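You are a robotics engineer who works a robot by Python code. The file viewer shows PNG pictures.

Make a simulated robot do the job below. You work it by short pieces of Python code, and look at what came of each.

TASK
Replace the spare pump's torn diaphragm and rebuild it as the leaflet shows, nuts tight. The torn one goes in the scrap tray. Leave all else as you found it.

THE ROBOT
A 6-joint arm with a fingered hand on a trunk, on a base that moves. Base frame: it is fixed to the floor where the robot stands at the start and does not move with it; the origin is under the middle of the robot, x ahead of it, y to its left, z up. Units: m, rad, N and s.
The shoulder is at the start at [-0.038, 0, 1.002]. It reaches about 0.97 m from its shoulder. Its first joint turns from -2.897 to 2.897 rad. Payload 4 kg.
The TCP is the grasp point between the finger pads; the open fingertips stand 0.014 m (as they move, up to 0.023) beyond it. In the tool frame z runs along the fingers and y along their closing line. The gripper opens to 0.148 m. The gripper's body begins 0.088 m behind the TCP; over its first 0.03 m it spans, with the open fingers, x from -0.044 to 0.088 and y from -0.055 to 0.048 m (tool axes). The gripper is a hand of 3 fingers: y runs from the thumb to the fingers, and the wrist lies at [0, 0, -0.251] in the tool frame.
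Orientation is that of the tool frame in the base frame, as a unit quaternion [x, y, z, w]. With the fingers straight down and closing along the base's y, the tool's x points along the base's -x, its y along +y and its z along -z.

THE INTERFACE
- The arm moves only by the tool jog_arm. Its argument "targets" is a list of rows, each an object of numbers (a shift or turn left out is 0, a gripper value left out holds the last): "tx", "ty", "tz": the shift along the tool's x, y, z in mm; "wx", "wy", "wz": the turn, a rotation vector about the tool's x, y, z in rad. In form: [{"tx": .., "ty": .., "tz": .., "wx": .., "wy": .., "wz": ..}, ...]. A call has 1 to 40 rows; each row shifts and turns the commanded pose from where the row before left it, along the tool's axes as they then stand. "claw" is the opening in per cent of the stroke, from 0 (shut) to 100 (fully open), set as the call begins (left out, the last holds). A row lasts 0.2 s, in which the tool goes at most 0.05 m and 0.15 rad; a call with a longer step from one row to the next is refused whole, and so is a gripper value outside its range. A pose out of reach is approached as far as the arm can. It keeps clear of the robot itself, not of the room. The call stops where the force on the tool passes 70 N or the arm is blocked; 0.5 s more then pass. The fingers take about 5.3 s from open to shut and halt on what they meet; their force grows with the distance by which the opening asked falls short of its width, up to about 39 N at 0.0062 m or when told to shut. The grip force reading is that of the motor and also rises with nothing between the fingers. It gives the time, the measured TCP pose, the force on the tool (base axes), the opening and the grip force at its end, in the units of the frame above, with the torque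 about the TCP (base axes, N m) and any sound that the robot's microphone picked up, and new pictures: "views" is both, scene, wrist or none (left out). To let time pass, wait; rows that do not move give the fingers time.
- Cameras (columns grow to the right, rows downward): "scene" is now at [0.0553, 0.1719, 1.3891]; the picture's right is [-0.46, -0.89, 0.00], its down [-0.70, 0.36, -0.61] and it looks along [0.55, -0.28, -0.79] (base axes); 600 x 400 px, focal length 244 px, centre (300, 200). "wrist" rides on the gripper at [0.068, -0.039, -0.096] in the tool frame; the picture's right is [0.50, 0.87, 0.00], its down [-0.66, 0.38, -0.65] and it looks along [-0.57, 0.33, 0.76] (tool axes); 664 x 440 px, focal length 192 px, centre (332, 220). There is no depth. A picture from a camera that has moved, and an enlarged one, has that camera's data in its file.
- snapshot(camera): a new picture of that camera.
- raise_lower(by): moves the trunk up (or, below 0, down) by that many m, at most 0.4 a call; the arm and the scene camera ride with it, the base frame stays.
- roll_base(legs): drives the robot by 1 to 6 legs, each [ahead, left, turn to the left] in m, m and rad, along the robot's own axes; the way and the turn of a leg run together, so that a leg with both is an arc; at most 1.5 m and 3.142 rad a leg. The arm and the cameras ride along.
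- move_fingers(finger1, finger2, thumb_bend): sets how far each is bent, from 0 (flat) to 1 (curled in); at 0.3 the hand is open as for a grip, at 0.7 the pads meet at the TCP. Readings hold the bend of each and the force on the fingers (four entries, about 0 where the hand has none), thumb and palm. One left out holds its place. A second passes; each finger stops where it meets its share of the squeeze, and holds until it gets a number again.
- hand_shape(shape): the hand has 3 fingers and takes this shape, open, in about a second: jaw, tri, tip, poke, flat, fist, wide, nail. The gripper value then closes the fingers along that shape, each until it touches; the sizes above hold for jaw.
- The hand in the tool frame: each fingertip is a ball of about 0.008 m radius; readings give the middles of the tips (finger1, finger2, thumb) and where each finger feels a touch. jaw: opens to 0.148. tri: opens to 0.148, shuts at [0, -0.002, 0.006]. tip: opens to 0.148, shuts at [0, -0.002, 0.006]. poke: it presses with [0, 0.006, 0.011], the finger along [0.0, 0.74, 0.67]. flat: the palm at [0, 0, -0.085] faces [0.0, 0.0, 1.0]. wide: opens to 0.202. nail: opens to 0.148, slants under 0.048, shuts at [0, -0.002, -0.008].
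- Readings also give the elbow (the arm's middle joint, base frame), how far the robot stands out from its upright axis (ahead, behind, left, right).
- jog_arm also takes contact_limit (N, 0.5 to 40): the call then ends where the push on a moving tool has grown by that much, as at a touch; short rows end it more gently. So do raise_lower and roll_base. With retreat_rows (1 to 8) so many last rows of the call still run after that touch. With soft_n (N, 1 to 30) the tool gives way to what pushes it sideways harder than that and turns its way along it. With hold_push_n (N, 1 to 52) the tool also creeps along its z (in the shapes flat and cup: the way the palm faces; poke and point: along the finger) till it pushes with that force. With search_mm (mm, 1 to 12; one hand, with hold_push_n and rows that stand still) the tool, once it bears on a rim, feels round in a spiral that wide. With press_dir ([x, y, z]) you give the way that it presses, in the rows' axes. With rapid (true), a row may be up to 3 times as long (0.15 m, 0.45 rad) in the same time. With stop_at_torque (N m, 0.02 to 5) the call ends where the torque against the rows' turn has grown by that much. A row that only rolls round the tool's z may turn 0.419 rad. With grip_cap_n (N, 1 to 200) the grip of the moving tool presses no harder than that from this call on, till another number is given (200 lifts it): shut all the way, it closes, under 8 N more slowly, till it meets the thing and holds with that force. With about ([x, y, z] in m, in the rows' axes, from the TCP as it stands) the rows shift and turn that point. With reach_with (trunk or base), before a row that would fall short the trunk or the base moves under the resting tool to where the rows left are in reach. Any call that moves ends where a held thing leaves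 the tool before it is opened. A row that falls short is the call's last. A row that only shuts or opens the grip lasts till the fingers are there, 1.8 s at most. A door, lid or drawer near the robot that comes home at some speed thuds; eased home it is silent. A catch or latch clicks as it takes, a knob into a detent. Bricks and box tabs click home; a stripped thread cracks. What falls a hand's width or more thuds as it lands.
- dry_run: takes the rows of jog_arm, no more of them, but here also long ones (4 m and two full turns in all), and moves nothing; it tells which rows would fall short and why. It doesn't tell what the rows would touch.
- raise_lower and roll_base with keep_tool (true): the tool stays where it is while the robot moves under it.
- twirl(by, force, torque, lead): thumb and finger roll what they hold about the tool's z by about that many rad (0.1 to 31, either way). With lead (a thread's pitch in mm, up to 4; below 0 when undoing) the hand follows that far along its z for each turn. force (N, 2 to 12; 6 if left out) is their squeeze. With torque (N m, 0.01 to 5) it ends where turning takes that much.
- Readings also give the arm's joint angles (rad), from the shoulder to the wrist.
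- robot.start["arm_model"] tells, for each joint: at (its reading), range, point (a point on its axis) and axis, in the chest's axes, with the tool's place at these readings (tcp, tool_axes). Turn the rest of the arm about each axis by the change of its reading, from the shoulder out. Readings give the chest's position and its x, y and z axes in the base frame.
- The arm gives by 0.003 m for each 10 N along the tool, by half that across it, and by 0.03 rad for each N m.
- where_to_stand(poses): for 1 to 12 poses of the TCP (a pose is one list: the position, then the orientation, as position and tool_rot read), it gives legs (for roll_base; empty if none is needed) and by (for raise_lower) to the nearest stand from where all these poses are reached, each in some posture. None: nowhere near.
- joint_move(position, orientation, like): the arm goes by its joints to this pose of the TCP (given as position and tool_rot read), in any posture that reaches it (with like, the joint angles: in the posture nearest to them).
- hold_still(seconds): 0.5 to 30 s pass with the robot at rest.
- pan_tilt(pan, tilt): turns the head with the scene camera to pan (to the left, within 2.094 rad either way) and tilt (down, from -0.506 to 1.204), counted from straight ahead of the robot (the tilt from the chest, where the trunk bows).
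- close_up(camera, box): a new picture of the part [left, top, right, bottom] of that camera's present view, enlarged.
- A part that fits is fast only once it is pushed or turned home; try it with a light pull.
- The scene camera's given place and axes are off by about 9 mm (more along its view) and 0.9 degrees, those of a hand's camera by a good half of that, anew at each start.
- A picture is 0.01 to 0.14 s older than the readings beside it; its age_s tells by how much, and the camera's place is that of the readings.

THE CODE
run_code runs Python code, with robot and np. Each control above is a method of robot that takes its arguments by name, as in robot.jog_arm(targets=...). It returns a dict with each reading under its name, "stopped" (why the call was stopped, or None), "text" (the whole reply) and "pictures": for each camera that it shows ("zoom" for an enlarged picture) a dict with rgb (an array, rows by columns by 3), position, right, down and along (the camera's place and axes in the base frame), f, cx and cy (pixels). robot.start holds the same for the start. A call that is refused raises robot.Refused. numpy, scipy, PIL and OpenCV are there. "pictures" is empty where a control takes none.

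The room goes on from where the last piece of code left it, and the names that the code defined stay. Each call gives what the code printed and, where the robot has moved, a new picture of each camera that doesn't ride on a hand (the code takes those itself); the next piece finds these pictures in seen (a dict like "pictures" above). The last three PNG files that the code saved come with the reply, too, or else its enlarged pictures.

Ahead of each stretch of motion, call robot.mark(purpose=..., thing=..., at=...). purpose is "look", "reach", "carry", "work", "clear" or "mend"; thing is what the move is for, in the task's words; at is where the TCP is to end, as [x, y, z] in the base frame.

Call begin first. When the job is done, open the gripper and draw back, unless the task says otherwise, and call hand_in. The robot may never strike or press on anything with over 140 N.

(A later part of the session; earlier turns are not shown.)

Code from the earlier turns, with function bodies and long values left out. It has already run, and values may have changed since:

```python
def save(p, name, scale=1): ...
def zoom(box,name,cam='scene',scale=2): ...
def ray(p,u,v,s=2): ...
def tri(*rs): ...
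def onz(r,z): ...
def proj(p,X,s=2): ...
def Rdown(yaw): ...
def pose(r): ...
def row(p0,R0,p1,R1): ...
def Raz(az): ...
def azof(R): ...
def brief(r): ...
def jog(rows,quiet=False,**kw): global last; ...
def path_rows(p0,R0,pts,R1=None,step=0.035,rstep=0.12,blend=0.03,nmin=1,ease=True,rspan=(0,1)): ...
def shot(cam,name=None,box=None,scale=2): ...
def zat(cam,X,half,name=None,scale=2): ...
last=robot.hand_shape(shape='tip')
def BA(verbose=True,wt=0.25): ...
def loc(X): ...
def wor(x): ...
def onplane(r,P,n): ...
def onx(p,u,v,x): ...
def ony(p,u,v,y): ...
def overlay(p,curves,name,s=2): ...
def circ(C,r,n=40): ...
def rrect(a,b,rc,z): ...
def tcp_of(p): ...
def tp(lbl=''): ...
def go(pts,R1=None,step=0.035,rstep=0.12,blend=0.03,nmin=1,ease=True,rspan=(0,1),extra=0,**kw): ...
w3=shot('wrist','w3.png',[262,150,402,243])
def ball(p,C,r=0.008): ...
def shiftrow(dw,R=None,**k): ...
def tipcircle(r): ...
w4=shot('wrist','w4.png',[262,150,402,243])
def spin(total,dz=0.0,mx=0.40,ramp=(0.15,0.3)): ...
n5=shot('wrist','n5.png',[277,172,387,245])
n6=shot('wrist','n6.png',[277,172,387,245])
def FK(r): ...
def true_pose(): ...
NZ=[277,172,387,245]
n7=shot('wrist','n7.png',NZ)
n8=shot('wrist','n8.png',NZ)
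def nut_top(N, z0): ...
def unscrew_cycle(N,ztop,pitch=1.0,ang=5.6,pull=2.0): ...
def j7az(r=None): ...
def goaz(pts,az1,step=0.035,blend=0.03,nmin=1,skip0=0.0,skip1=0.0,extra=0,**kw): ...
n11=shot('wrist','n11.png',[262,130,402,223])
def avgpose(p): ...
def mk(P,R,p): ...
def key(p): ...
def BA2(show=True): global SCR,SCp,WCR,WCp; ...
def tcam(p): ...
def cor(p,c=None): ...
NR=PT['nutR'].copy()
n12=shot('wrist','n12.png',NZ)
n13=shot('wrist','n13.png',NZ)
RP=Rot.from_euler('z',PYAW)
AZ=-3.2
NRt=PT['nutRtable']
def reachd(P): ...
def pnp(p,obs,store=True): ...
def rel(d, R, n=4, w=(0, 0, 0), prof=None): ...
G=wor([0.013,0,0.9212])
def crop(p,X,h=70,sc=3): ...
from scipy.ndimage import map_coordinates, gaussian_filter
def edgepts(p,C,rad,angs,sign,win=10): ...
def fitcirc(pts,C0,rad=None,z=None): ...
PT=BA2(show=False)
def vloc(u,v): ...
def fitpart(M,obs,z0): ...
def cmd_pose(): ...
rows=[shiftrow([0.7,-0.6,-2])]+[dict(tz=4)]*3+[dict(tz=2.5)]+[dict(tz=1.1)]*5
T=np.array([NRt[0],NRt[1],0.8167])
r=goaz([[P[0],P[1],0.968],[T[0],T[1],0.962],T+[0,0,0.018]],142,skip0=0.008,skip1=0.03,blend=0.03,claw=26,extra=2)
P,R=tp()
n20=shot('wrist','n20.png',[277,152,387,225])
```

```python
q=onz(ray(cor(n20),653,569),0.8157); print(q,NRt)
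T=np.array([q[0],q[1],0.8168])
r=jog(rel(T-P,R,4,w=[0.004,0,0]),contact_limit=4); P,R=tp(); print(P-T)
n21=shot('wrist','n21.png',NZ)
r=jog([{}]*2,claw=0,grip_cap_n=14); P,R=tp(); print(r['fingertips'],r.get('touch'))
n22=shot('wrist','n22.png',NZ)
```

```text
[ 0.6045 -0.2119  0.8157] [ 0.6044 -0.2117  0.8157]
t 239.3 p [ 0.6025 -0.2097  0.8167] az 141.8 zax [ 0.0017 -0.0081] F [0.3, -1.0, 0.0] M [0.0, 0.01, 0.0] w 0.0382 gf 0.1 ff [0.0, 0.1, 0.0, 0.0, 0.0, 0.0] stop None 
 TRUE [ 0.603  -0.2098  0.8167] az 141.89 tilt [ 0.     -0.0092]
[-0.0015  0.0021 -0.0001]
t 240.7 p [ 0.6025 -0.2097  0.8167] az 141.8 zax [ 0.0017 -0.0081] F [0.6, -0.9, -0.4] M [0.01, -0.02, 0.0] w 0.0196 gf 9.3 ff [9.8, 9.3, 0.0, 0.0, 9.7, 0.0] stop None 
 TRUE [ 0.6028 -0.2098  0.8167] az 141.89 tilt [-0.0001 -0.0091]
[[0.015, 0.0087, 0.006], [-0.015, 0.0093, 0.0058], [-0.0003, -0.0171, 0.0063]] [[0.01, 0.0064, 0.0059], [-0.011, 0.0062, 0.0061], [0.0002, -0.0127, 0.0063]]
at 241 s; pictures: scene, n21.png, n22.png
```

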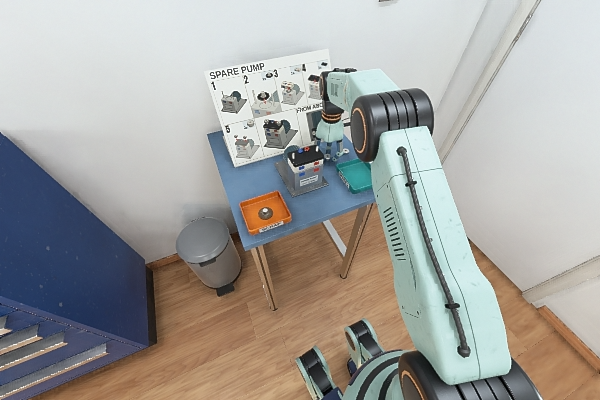

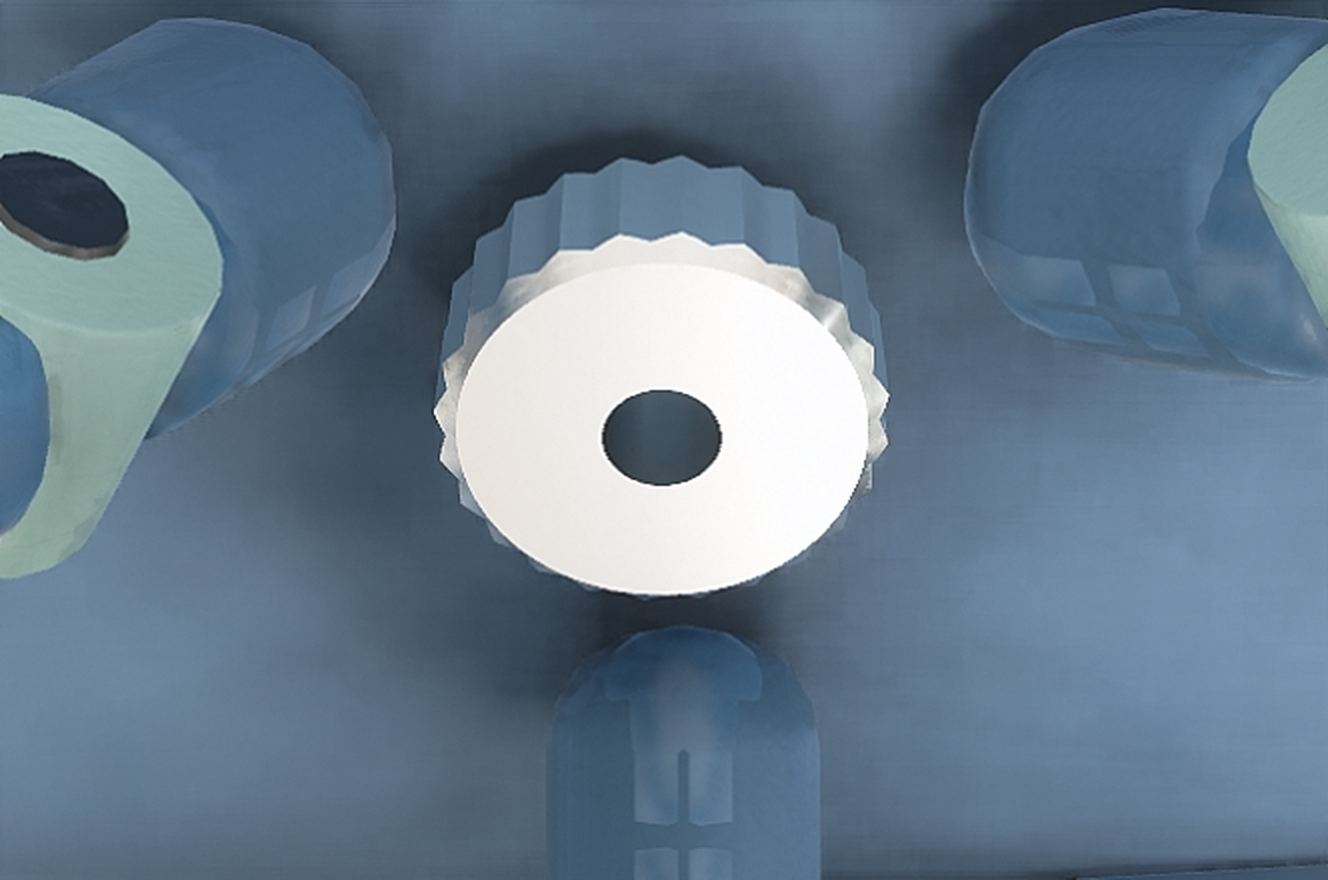

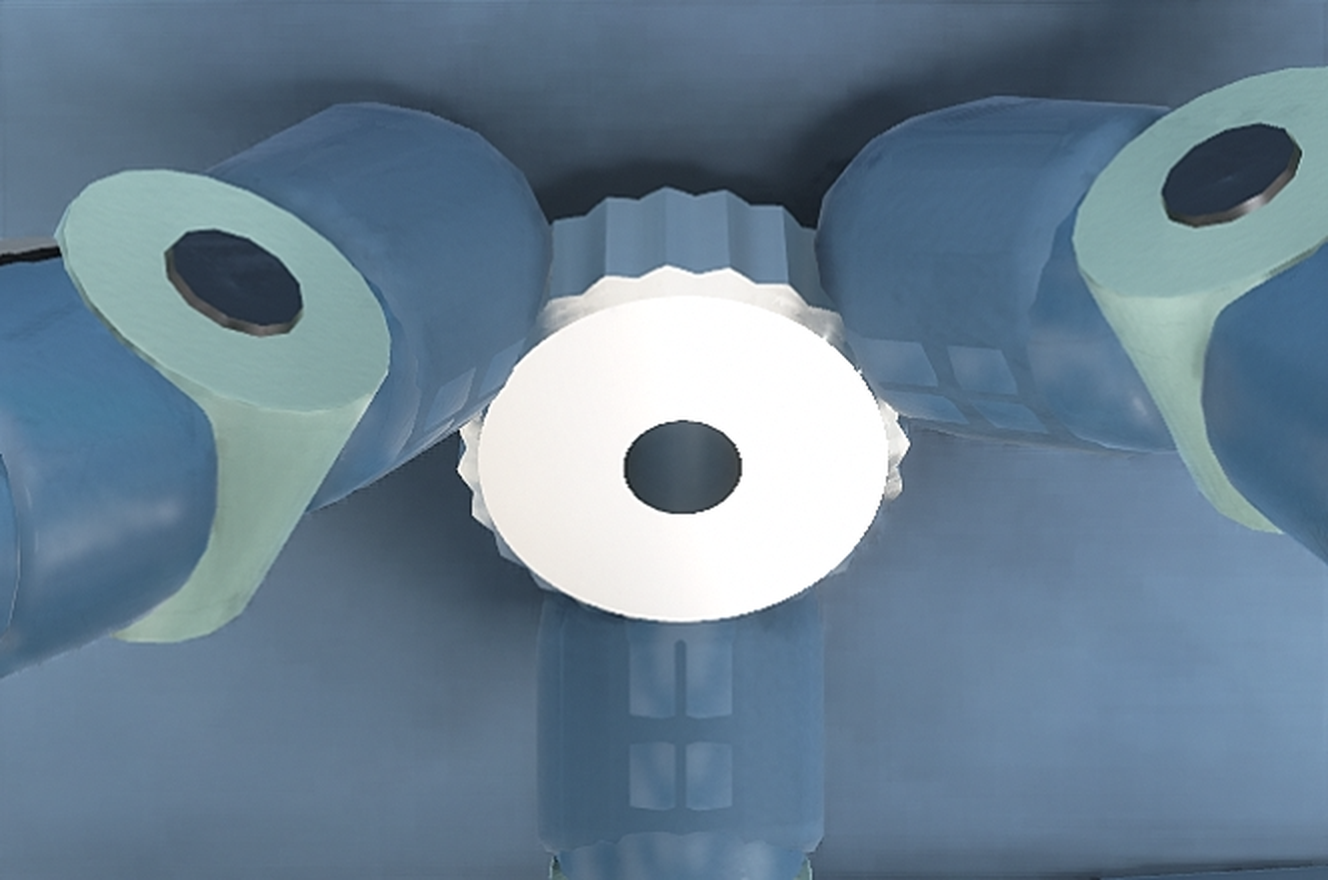

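```python
SR=PT['studR']; SL=PT['studL']
robot.mark(purpose='carry',thing='right nut',at=[float(SR[0]),float(SR[1]),0.94])
r=goaz([[P[0],P[1],0.965],[SR[0],SR[1],0.972],[SR[0],SR[1],0.955]],145,step=0.028,blend=0.03,extra=3); P,R=tp(); print(P-SR,'cmd',cmd_pose()-SR)
n23=shot('wrist','n23.png',[222,100,442,246]); s23=zat('scene',NR,50,'s23.png')
```

```text
t 244.0 p [ 0.5417 -0.1258  0.9552] az 144.8 zax [0.0009 0.0027] F [-0.3, -0.9, -0.9] M [-0.01, -0.01, 0.01] w 0.0201 gf 13.8 ff [13.1, 12.1, 0.1, 0.0, 13.1, 0.0] stop None 
 TRUE [ 0.5415 -0.1261  0.9556] az 144.81 tilt [0.0007 0.0016]
[ 0.0023 -0.0005  0.022 ] cmd [ 0.0015 -0.      0.0206]
at 244 s; pictures: scene, n23.png, s23.png
```

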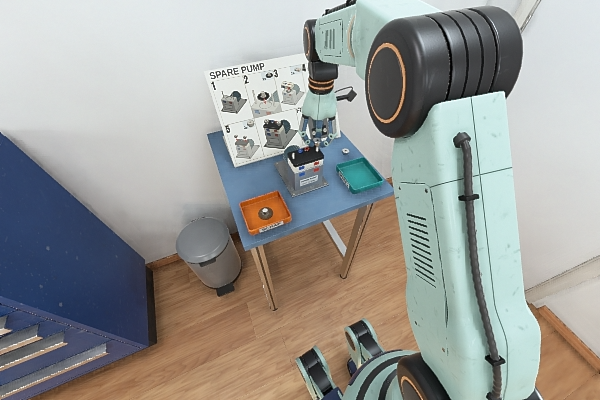

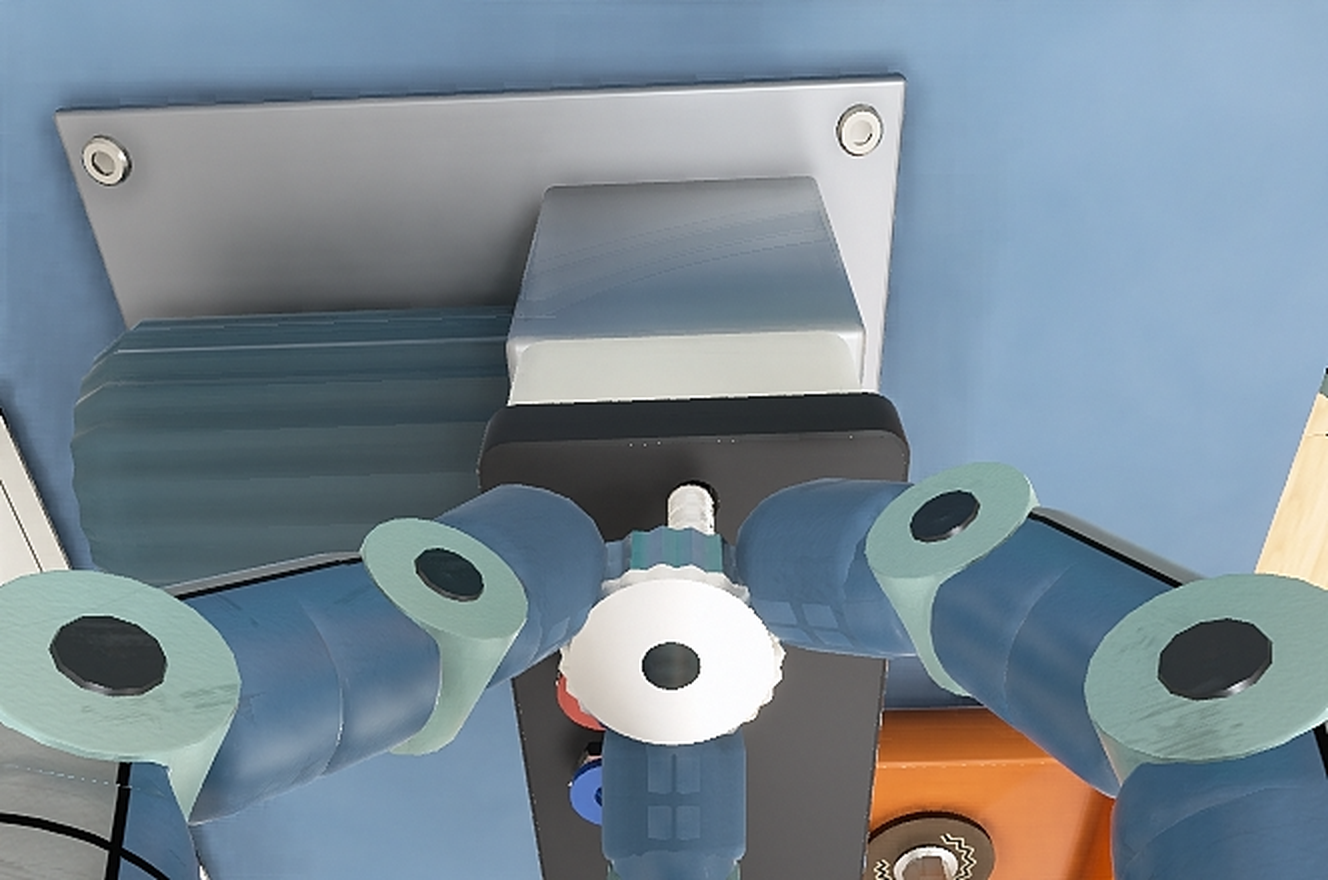

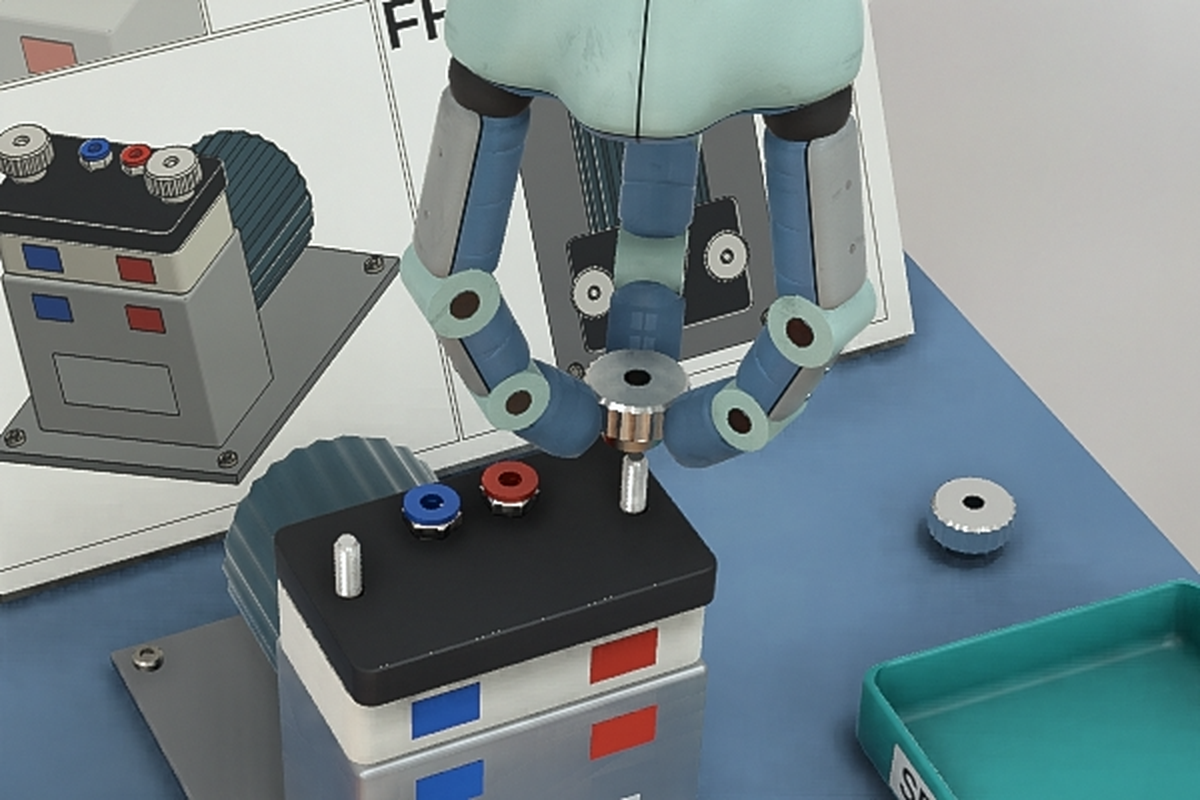

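```python
def nut_offset(w,s,S,stud_w,nut_w,stud_s,nut_s):
    # stud_w: stud's foot in the wrist picture; stud_s: stud's tip in the scene picture
    dw=proj(cor(w),[S[0],S[1],0.9187])-stud_w; ds=proj(cor(s),S)-stud_s; print('pixel bias',dw,ds)
    X,e=tri(ray(cor(w),*(np.array(nut_w)+dw*1.25)),ray(cor(s),*(np.array(nut_s)+ds))); print('nut top - stud tip',(X-S)*1000,e); return X-S
o=nut_offset(n23,s23,SR,(691,505),(671,666),(635.5,459),(637,377))
pnp(n23,[('screwFR',861,131),('screwBR',103,161),([SR[0],SR[1],0.9187],691,505)],store=False); print(SR)
```

```text
pixel bias [-0.6499 -0.4284] [ 0.3511 -2.6042]
nut top - stud tip [ 2.9102 -0.9888 21.7813] [0.2, 0.2]
pnp [ 0.5415 -0.1263  0.9556] loc [ 0.0023 -0.0384  0.9556] az 144.79 tilt [0.0005 0.0012] d [ 0.1 -0.2  0.  -0.4  0.1 -0.3] res [-0.3 -0.2  0.2 -0.9 -0.1  0.6]
[ 0.5392 -0.1256  0.9336]
at 244 s; pictures: none, as the robot has not moved
```

```python
r=jog(rel([-0.0021,0.0005,-0.0035],R,3)+[{}],contact_limit=3); P,R=tp(); print(P-SR)
n24=shot('wrist','n24.png',[222,100,442,246]); s24=zat('scene',NR,50,'s24.png')
```

```text
t 245.0 p [ 0.5384 -0.1254  0.9527] az 144.8 zax [-0.0009  0.0018] F [-0.3, 0.5, 0.3] M [0.0, -0.01, 0.0] w 0.0201 gf 13.8 ff [13.1, 12.2, 0.1, 0.0, 13.2, 0.0] stop None 
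 TRUE [ 0.5387 -0.1251  0.9523] az 144.81 tilt [-0.0005  0.0011]
[-0.0005  0.0005  0.0187]
at 245 s; pictures: scene, n24.png, s24.png
```

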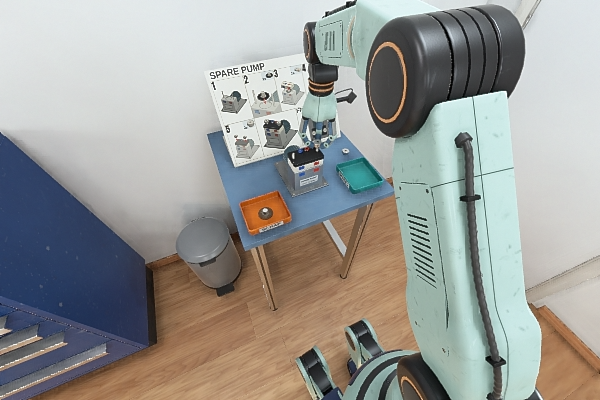

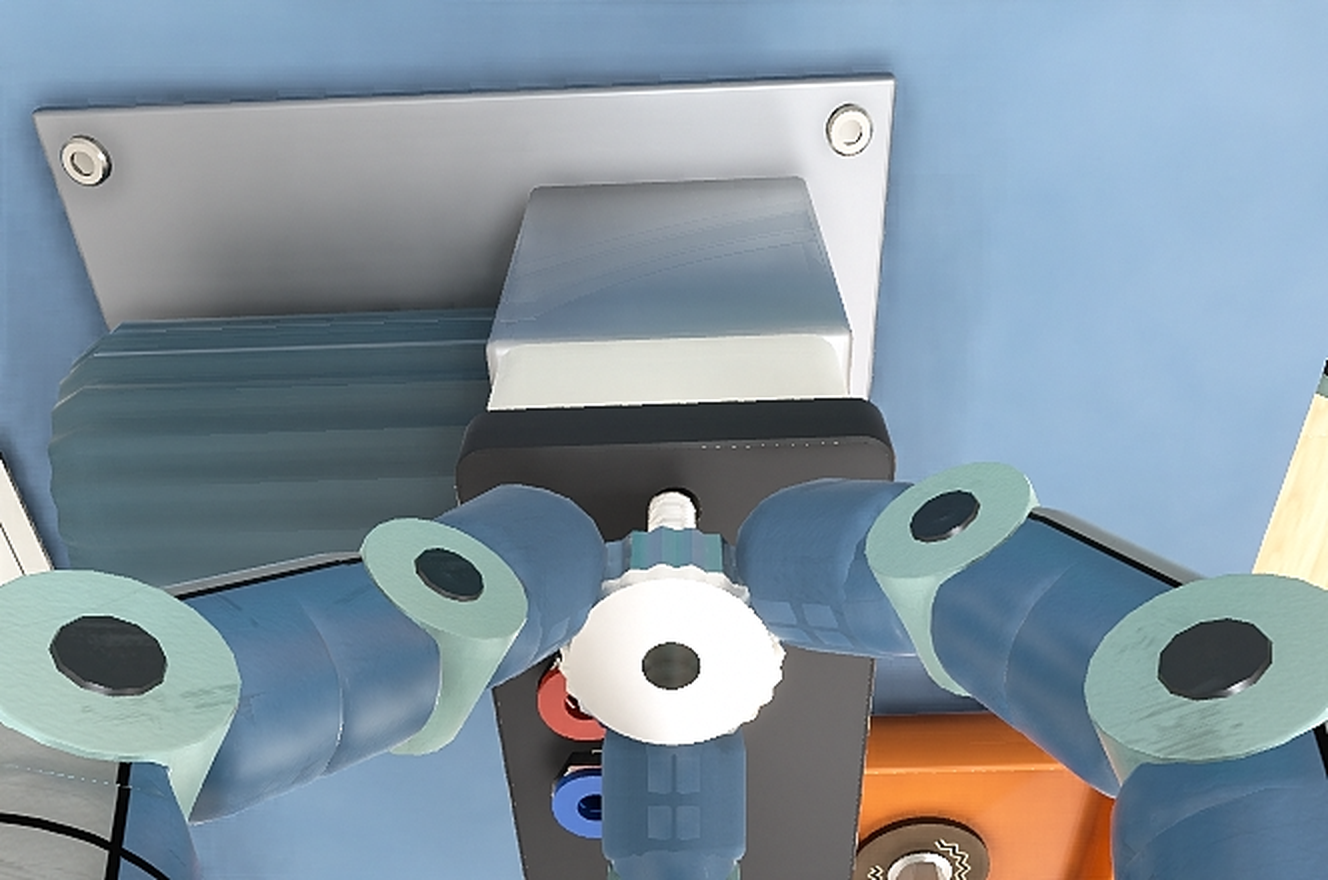

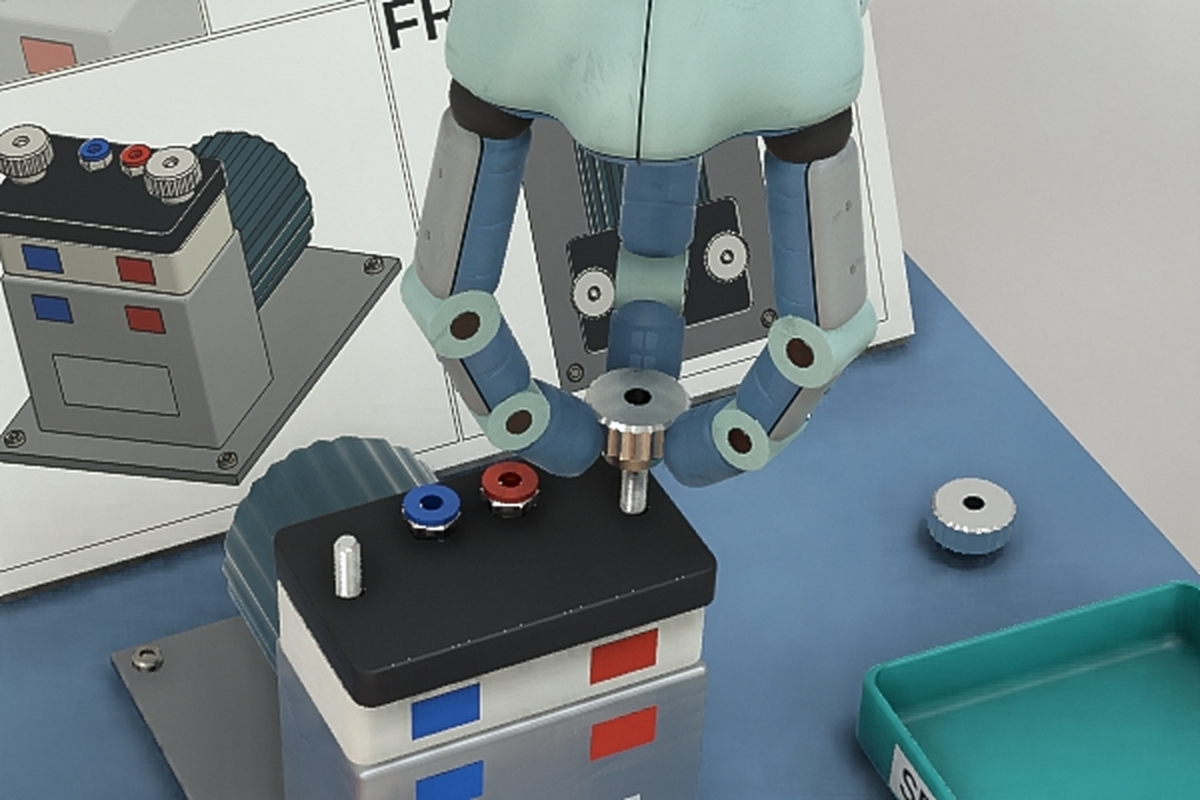

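```python
r=jog([dict(tz=1.5)]*10+[dict(tz=1.0)]*1,contact_limit=4); P,R=tp(); print(P-SR,r['fingertips'])
n25=shot('wrist','n25.png',NZ); s25=zat('scene',NR,50,'s25.png')
```

```text
t 247.6 p [ 0.5387 -0.1261  0.9389] az 144.8 zax [0. 0.] F [0.8, -1.3, 1.5] M [-0.04, 0.02, 0.0] w 0.02 gf 14.2 ff [12.9, 12.4, 0.0, 0.1, 14.2, 0.0] stop stopped in row 10: the force on the tool changed by as much as was asked; the commanded pose now lies on the row's line, as far along as the tool got 
 TRUE [ 0.5387 -0.1258  0.9388] az 144.77 tilt [0.     0.0003]
[-0.0004 -0.0002  0.0051] [[0.0143, 0.0085, 0.0056], [-0.0151, 0.0082, 0.0048], [-0.0003, -0.0171, 0.0063]]
at 248 s; pictures: scene, n25.png, s25.png
```

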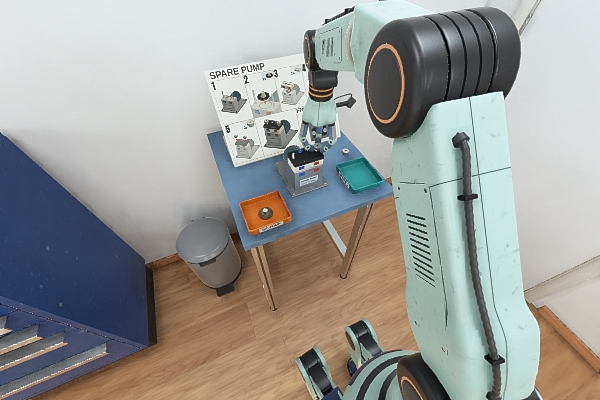

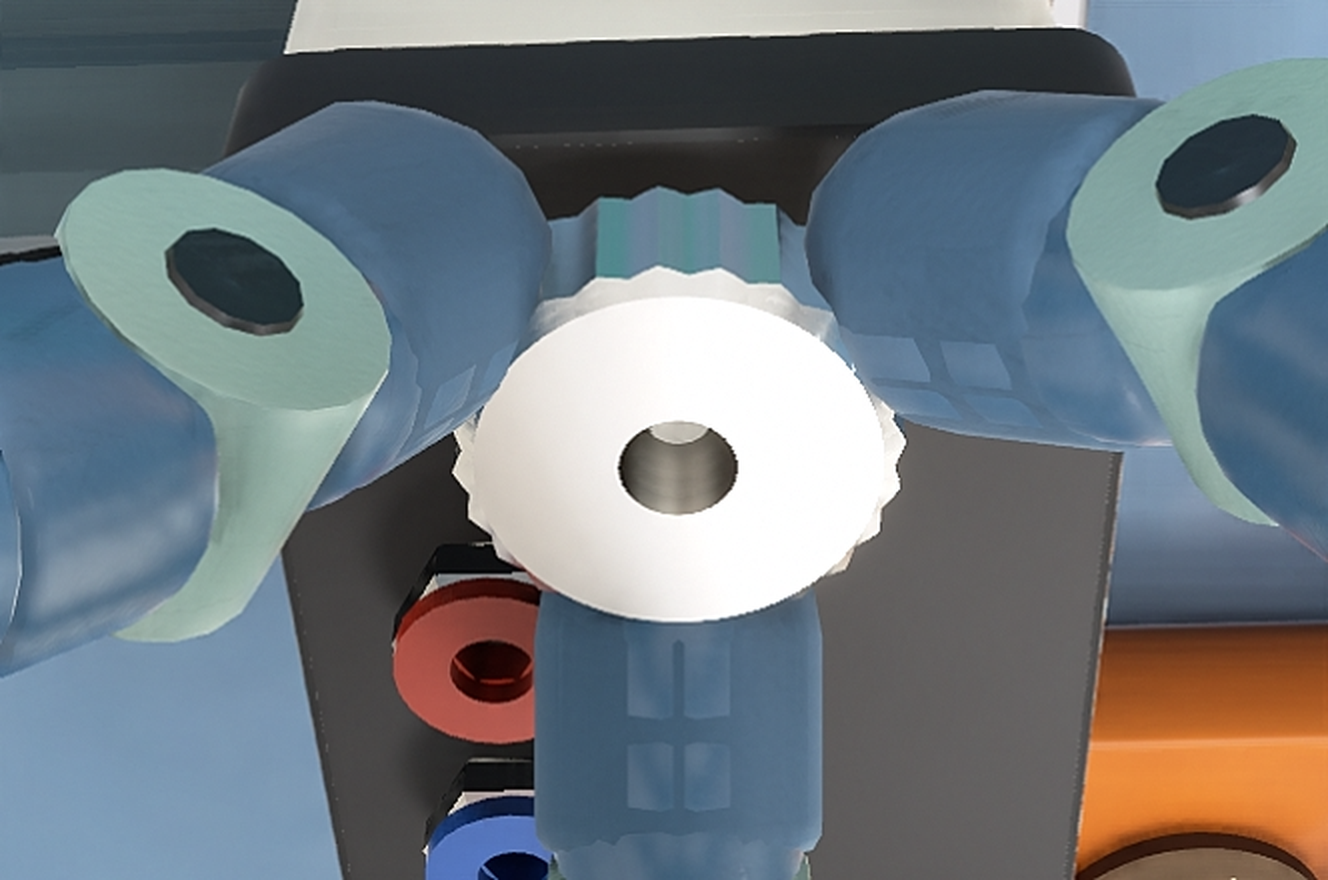

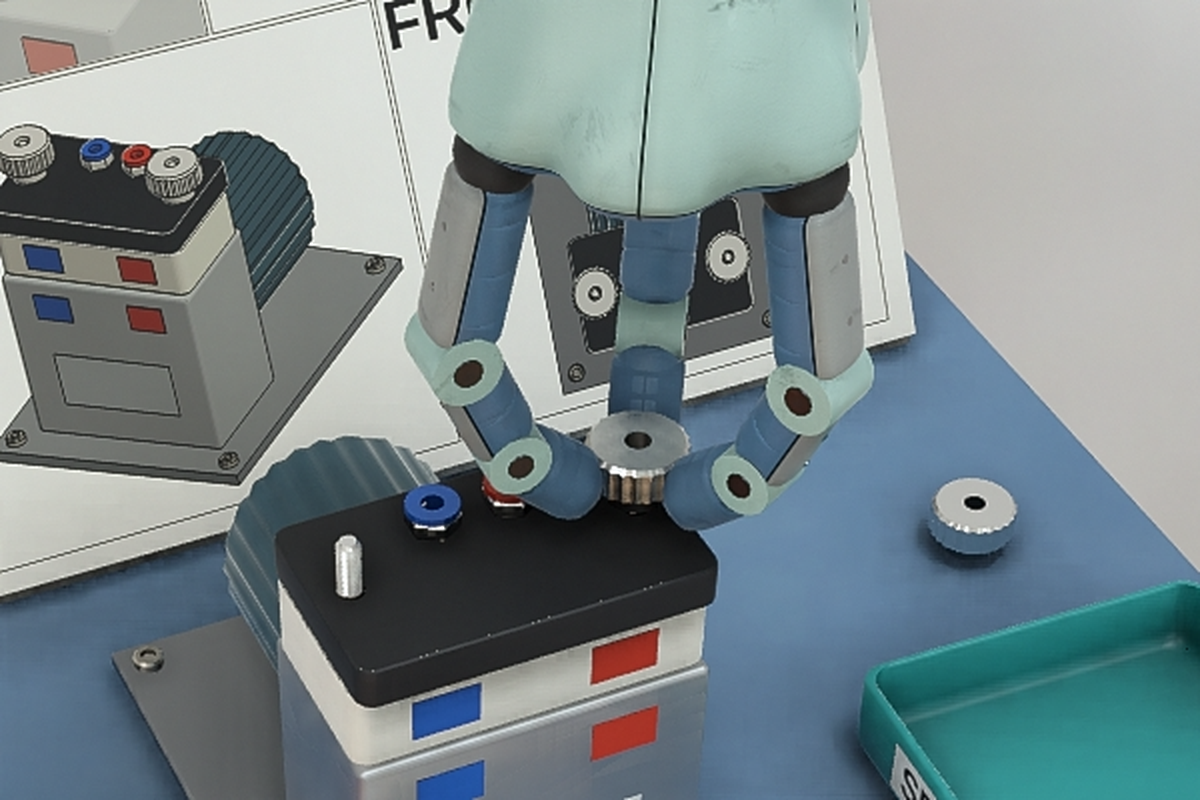

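```python
robot.mark(purpose='work',thing='right nut',at=[float(SR[0]),float(SR[1]),0.936])
rows=spin(5.6,dz=0.9); rows[0]['tz']+=0.7
r=jog(rows,stop_at_torque=0.3); P,R=tp(); print(r['joint angles'],r['fingertips'])
n26=shot('wrist','n26.png',NZ)
```

```text
t 251.1 p [ 0.5393 -0.1246  0.9373] az -176.0 zax [ 0.0045 -0.0069] F [1.9, -2.7, 2.9] M [-0.02, -0.07, 0.03] w 0.0191 gf 14.0 ff [14.1, 11.6, 0.1, 0.0, 14.8, 0.0] stop None 
 TRUE [ 0.5387 -0.1256  0.9378] az -176.07 tilt [ 0.0043 -0.0071]
[0.229, 0.445, 0.0, 1.311, 0.042, 1.189, 2.834] [[0.0143, 0.0085, 0.0056], [-0.0149, 0.0088, 0.0043], [-0.0003, -0.0171, 0.0063]]
at 251 s; pictures: scene, n26.png
```

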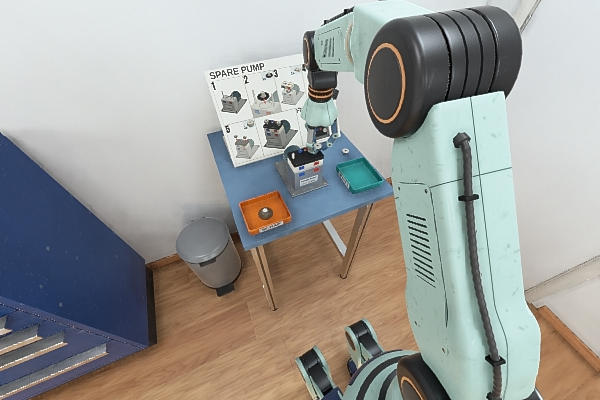

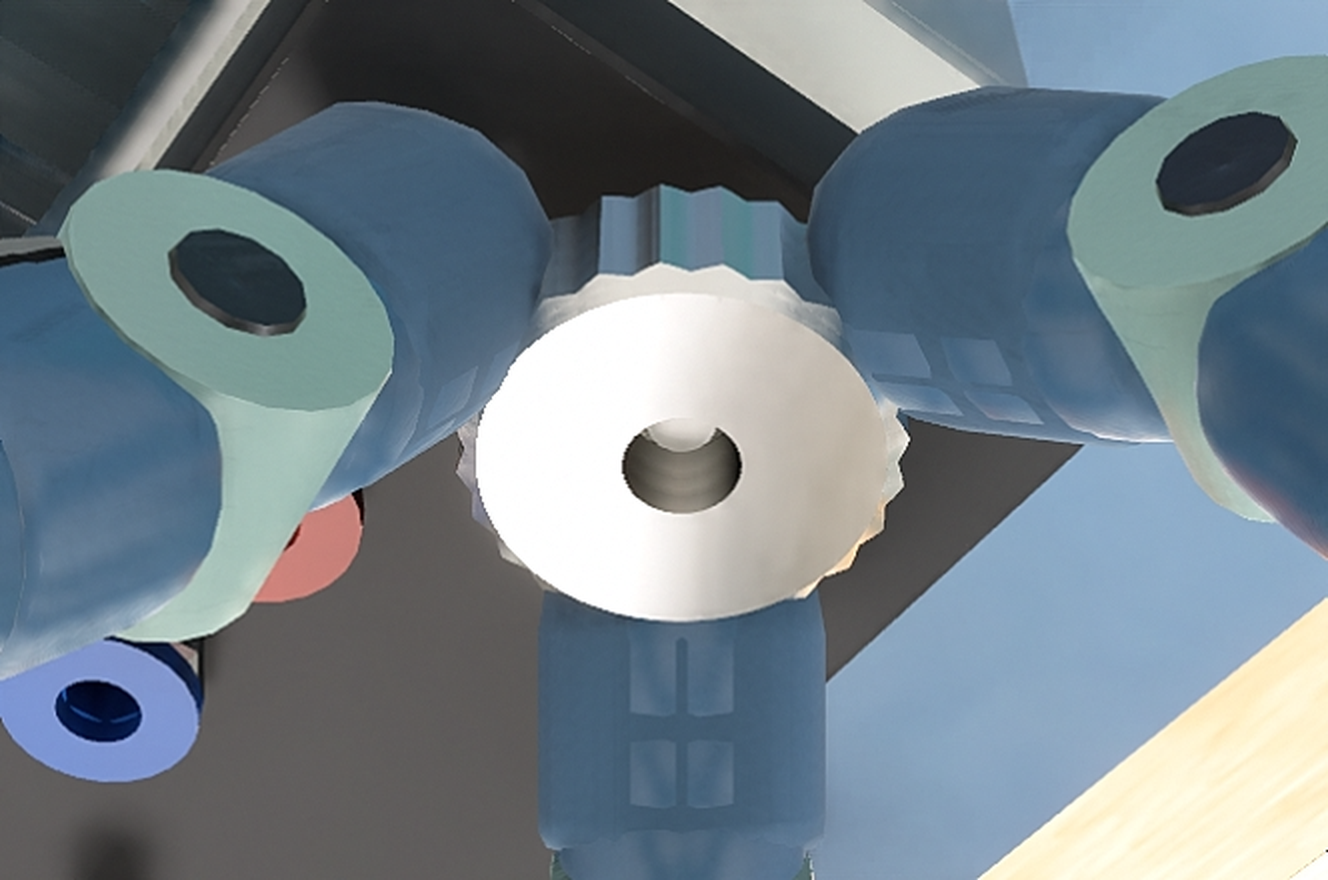

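```python
def regrip(N,ztop,ang,cap=14):
    P,R=true_pose(); zg=ztop+0.0018; zr=max(zg+0.001,0.9415)
    zc=P[2]-last['force'][2]*0.0003; up=max(zr-zc,0)*1000
    rows=[{}]+spin(ang); rows[1]['tz']=-up
    dn=(max(zr,zc)-zg)*1000; rows[-1]['tz']=dn*0.8; rows[-2]['tz']=dn*0.2
    r=jog(rows,quiet=True,claw=26); P,R=true_pose()
    e=(np.array([N[0],N[1],zg])-P)*1000
    print(' open: err',np.round(e,1),'ff',r['finger forces'],r['stopped'])
    e=np.where(abs(e)>0.7,e*0.7,0)
    return jog(([shiftrow(e)] if e.any() else [])+[{},{}],quiet=True,claw=0,grip_cap_n=cap)
def screw_cycle(N,ztop,ang=5.6):
    regrip(N,ztop,-ang)
    r=jog(spin(ang,dz=ang/2/np.pi),quiet=True,stop_at_torque=0.25); P,R=true_pose()
    print(' turned: t',r['t'],P,'az %.0f'%azof(R),'F',r['force'],'M',r['moment'],'w',r['grip_width'],'ff',r['finger forces'],r['stopped'],r.get('sound'))
    return r
ztop=0.9376
for k in range(3):
    r=screw_cycle(SR,ztop); ztop-=0.00089
    if r['stopped']: break
n27=shot('wrist','n27.png',NZ); s27=zat('scene',NR,50,'s27.png')
```

```text
open: err [ 2.1 -1.  -1.1] ff [0.1, 0.0, 0.0, 0.0, 0.0, 0.0] None
 turned: t 260.5 [ 0.5402 -0.1267  0.9369] az -176 F [1.5, -2.9, -0.5] M [-0.06, -0.01, -0.01] w 0.0202 ff [14.5, 11.5, 0.0, 0.1, 12.2, 0.0] None None
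 open: err [-0.7  0.3 -1.8] ff [0.0, 2.6, 0.0, 0.0, 0.0, 0.1] None
 turned: t 269.7 [ 0.5388 -0.1261  0.9367] az -176 F [-1.8, -2.5, 2.1] M [-0.02, 0.02, 0.04] w 0.0183 ff [14.7, 12.8, 0.0, 0.1, 13.2, 0.0] None None
 open: err [-1.4  0.4 -2.8] ff [0.0, 4.0, 0.0, 0.0, 0.0, 0.1] None
 turned: t 278.9 [ 0.5391 -0.1262  0.9348] az -176 F [3.7, 1.1, -0.3] M [-0.01, -0.03, 0.03] w 0.0182 ff [12.0, 12.8, 0.1, 0.0, 15.9, 0.0] None None
at 279 s; pictures: scene, n27.png, s27.png
```

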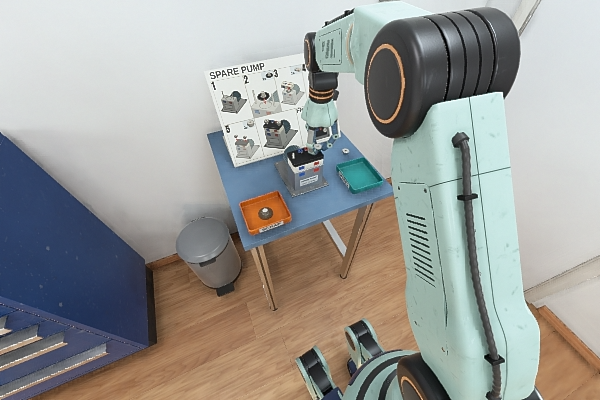

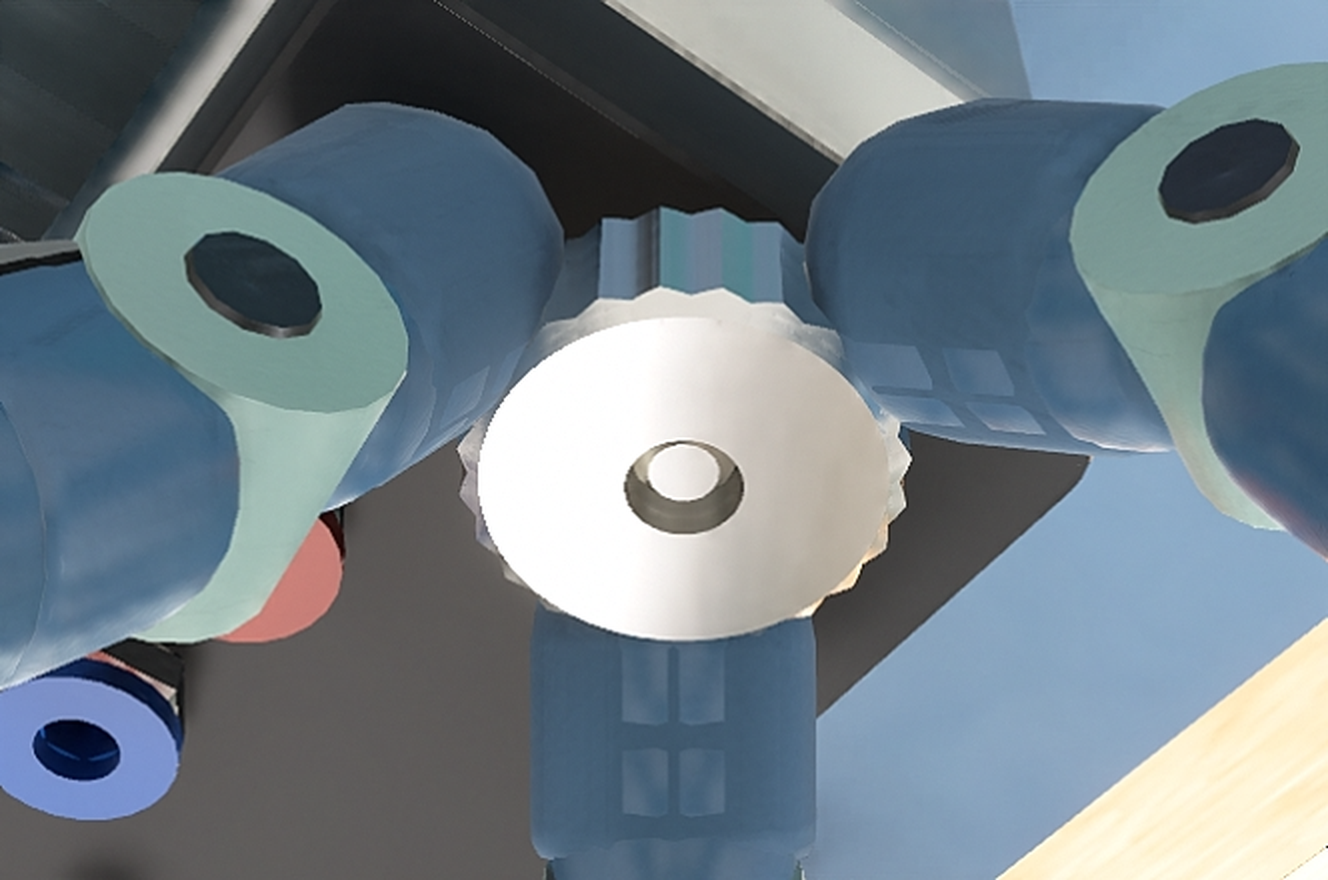

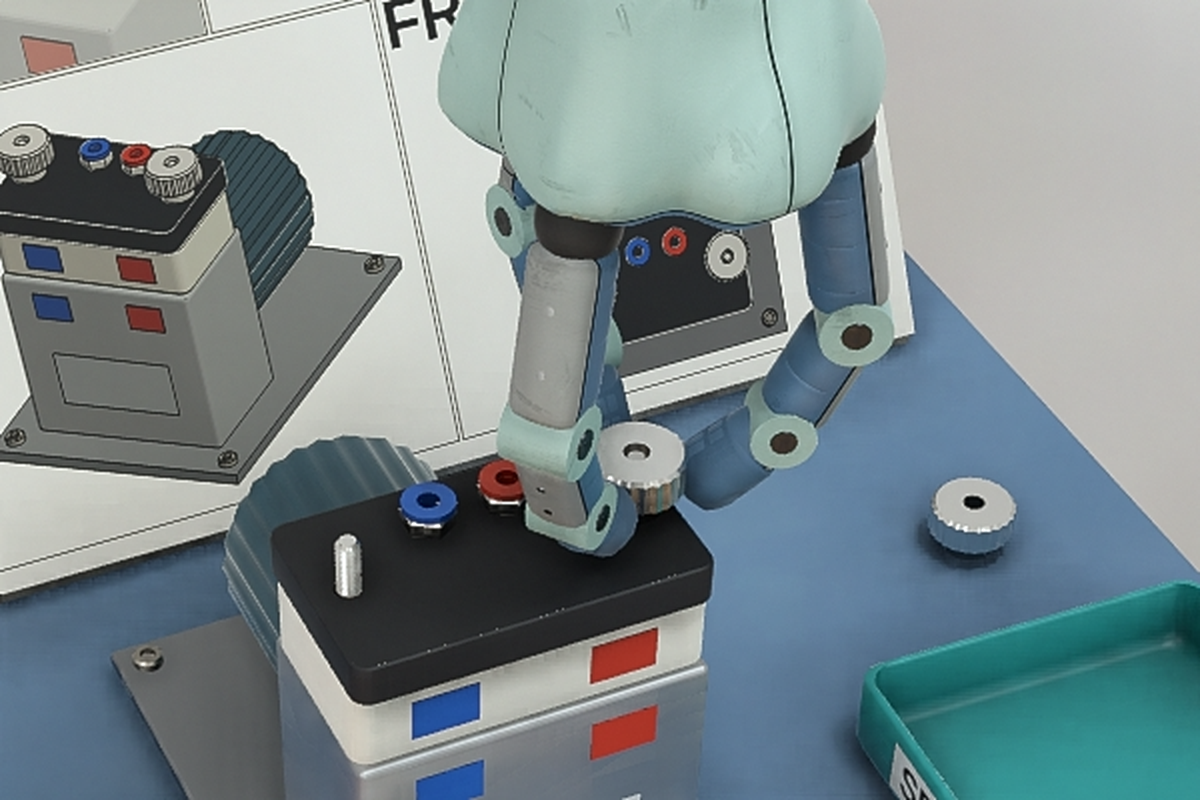

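```python
def subedge(g,u,v,du,dv,win=5):
    s=np.arange(-win,win+0.01,0.1); val=np.mean([map_coordinates(g,[v/2+dv*s-0.5+k*du,u/2+du*s-0.5+k*dv],order=1) for k in (-2,-1,0,1,2)],0)
    d=np.abs(np.gradient(val)); i=np.argmax(gaussian_filter(d,5)); m=abs(s-s[i])<1.3; s0=(d[m]**2*s[m]).sum()/(d[m]**2).sum(); return np.array([u+2*du*s0,v+2*dv*s0])
def bore(p,u,vs,vh,rs=0.00185,rh=0.00325):
    g=np.asarray(p['rgb'],float).mean(2); a=subedge(g,u,vs,0,1,3); b=subedge(g,u,vh,0,1,3); c=cor(p)
    A=onz(ray(c,*a),0.9336); o,d=ray(c,*b); h=np.linalg.norm((A-o)[:2])+rh-rs; z=o[2]+d[2]*h/np.linalg.norm(d[:2])
    return round(b[1]-a[1],2),round((z-0.9336)*1000,3)
print('L tight',bore(n12,684,483,512),bore(n11,694,617,639),'L +0.89',bore(n13,686,468,506))
print('R tight',bore(w3,633,583,605),bore(w4,659,602,624),'R +60deg',bore(n5,657,506,536),'R dragged',bore(n6,687,447,475),bore(n7,695,481,511),'+0.89',bore(n8,692,465,503))
print('now: start',bore(n25,678,443,515),'1',bore(n26,681,452,513),'4',bore(n27,684,501,534))
```

```text
L tight (np.float64(28.02), np.float64(0.809)) (np.float64(19.97), np.float64(0.793)) L +0.89 (np.float64(38.08), np.float64(1.757))
R tight (np.float64(23.14), np.float64(0.982)) (np.float64(22.09), np.float64(0.853)) R +60deg (np.float64(30.26), np.float64(1.051)) R dragged (np.float64(28.66), np.float64(0.963)) (np.float64(30.01), np.float64(0.993)) +0.89 (np.float64(38.47), np.float64(1.766))
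now: start (np.float64(71.02), np.float64(4.81)) 1 (np.float64(61.73), np.float64(3.955)) 4 (np.float64(33.47), np.float64(1.304))
at 279 s; pictures: none, as the robot has not moved
```

```python
r=regrip(SR,0.9352,-4.54,cap=24); brief(r); P,R=tp(); az_start=j7az()
n28=shot('wrist','n28.png',NZ)
r=jog([dict(wz=w,tz=w/2/np.pi) for w in (0.15,0.3,0.38,0.38,0.38,0.3,0.2,0.1)],stop_at_torque=0.35); tp()
r=jog([dict(wz=0.06)]*14,stop_at_torque=0.15); tp(); print('turned',az_start-j7az()); print(r['text'])
n29=shot('wrist','n29.png',NZ)
```

```text
open: err [-0.2 -0.4  0.3] ff [0.1, 0.1, 0.0, 0.0, 0.0, 0.1] None
t 284.6 p [ 0.5406 -0.1252  0.937 ] az 84.5 zax [ 0.0037 -0.0062] F [2.2, -0.2, 0.1] M [0.02, -0.03, -0.05] w 0.0193 gf 16.7 ff [15.1, 15.2, 0.0, 0.0, 16.0, 0.0] stop None 
 TRUE [ 0.5399 -0.1252  0.9364] az 84.62 tilt [ 0.0039 -0.0046]
t 286.7 p [ 0.5389 -0.1262  0.9357] az -41.1 zax [-0.0038 -0.0061] F [-1.1, -2.0, 0.7] M [-0.05, 0.03, 0.03] w 0.0195 gf 24.2 ff [16.9, 20.3, 0.1, 0.1, 19.1, 0.0] stop None 
 TRUE [ 0.5394 -0.1263  0.9362] az -41.02 tilt [-0.0041 -0.005 ]
t 290.4 p [ 0.5387 -0.1261  0.9357] az -89.0 zax [-0.004 -0.004] F [-0.4, -0.2, 0.4] M [0.03, 0.04, -0.03] w 0.0194 gf 16.7 ff [14.4, 16.9, 0.1, 0.0, 17.0, 0.0] stop None 
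 TRUE [ 0.5388 -0.1263  0.9363] az -88.95 tilt [-0.0037 -0.0045]
turned 173.46586433273305
t: 290.4
position: [0.5387, -0.1261, 0.9357]
tool_rot: [1.0, 0.009, -0.002, 0.002]
force: [-0.4, -0.2, 0.4]
moment: [0.03, 0.04, -0.03]
grip_width: 0.0194
grip_force: 16.7
shape: tip
bend: [0.65, 0.65, 0.64]
finger forces: [14.4, 16.9, 0.1, 0.0, 17.0, 0.0]
fingertips: [[0.0151, 0.0092, 0.0048], [-0.0147, 0.0077, 0.0056], [-0.0005, -0.0171, 0.0054]]
touch: [[0.0114, 0.006, 0.0041], [-0.0104, 0.0061, 0.0063], [-0.0014, -0.0127, 0.0059]]
joint angles: [0.23, 0.452, 0.0, 1.304, 0.042, 1.197, 1.311]
elbow: [0.2128, -0.0442, 1.277]
joints allow a turn about the tool's z of: [1.571, -4.189]
trunk travel left (down, up): [-0.151, 0.166]
robot x, y, heading: [0.0016, 0.0011, 0.0]
stands out: [0.633, 0.316, 0.356, 0.26]
chest position: [-0.0675, 0.0002, 1.0082]
chest axes: [[0.9807, 0.0, -0.1957], [0.0, 1.0, 0.0], [0.1957, 0.0, 0.9807]]
head pan, tilt: [-0.478, 0.909]
at 290 s; pictures: scene, n28.png, n29.png
```

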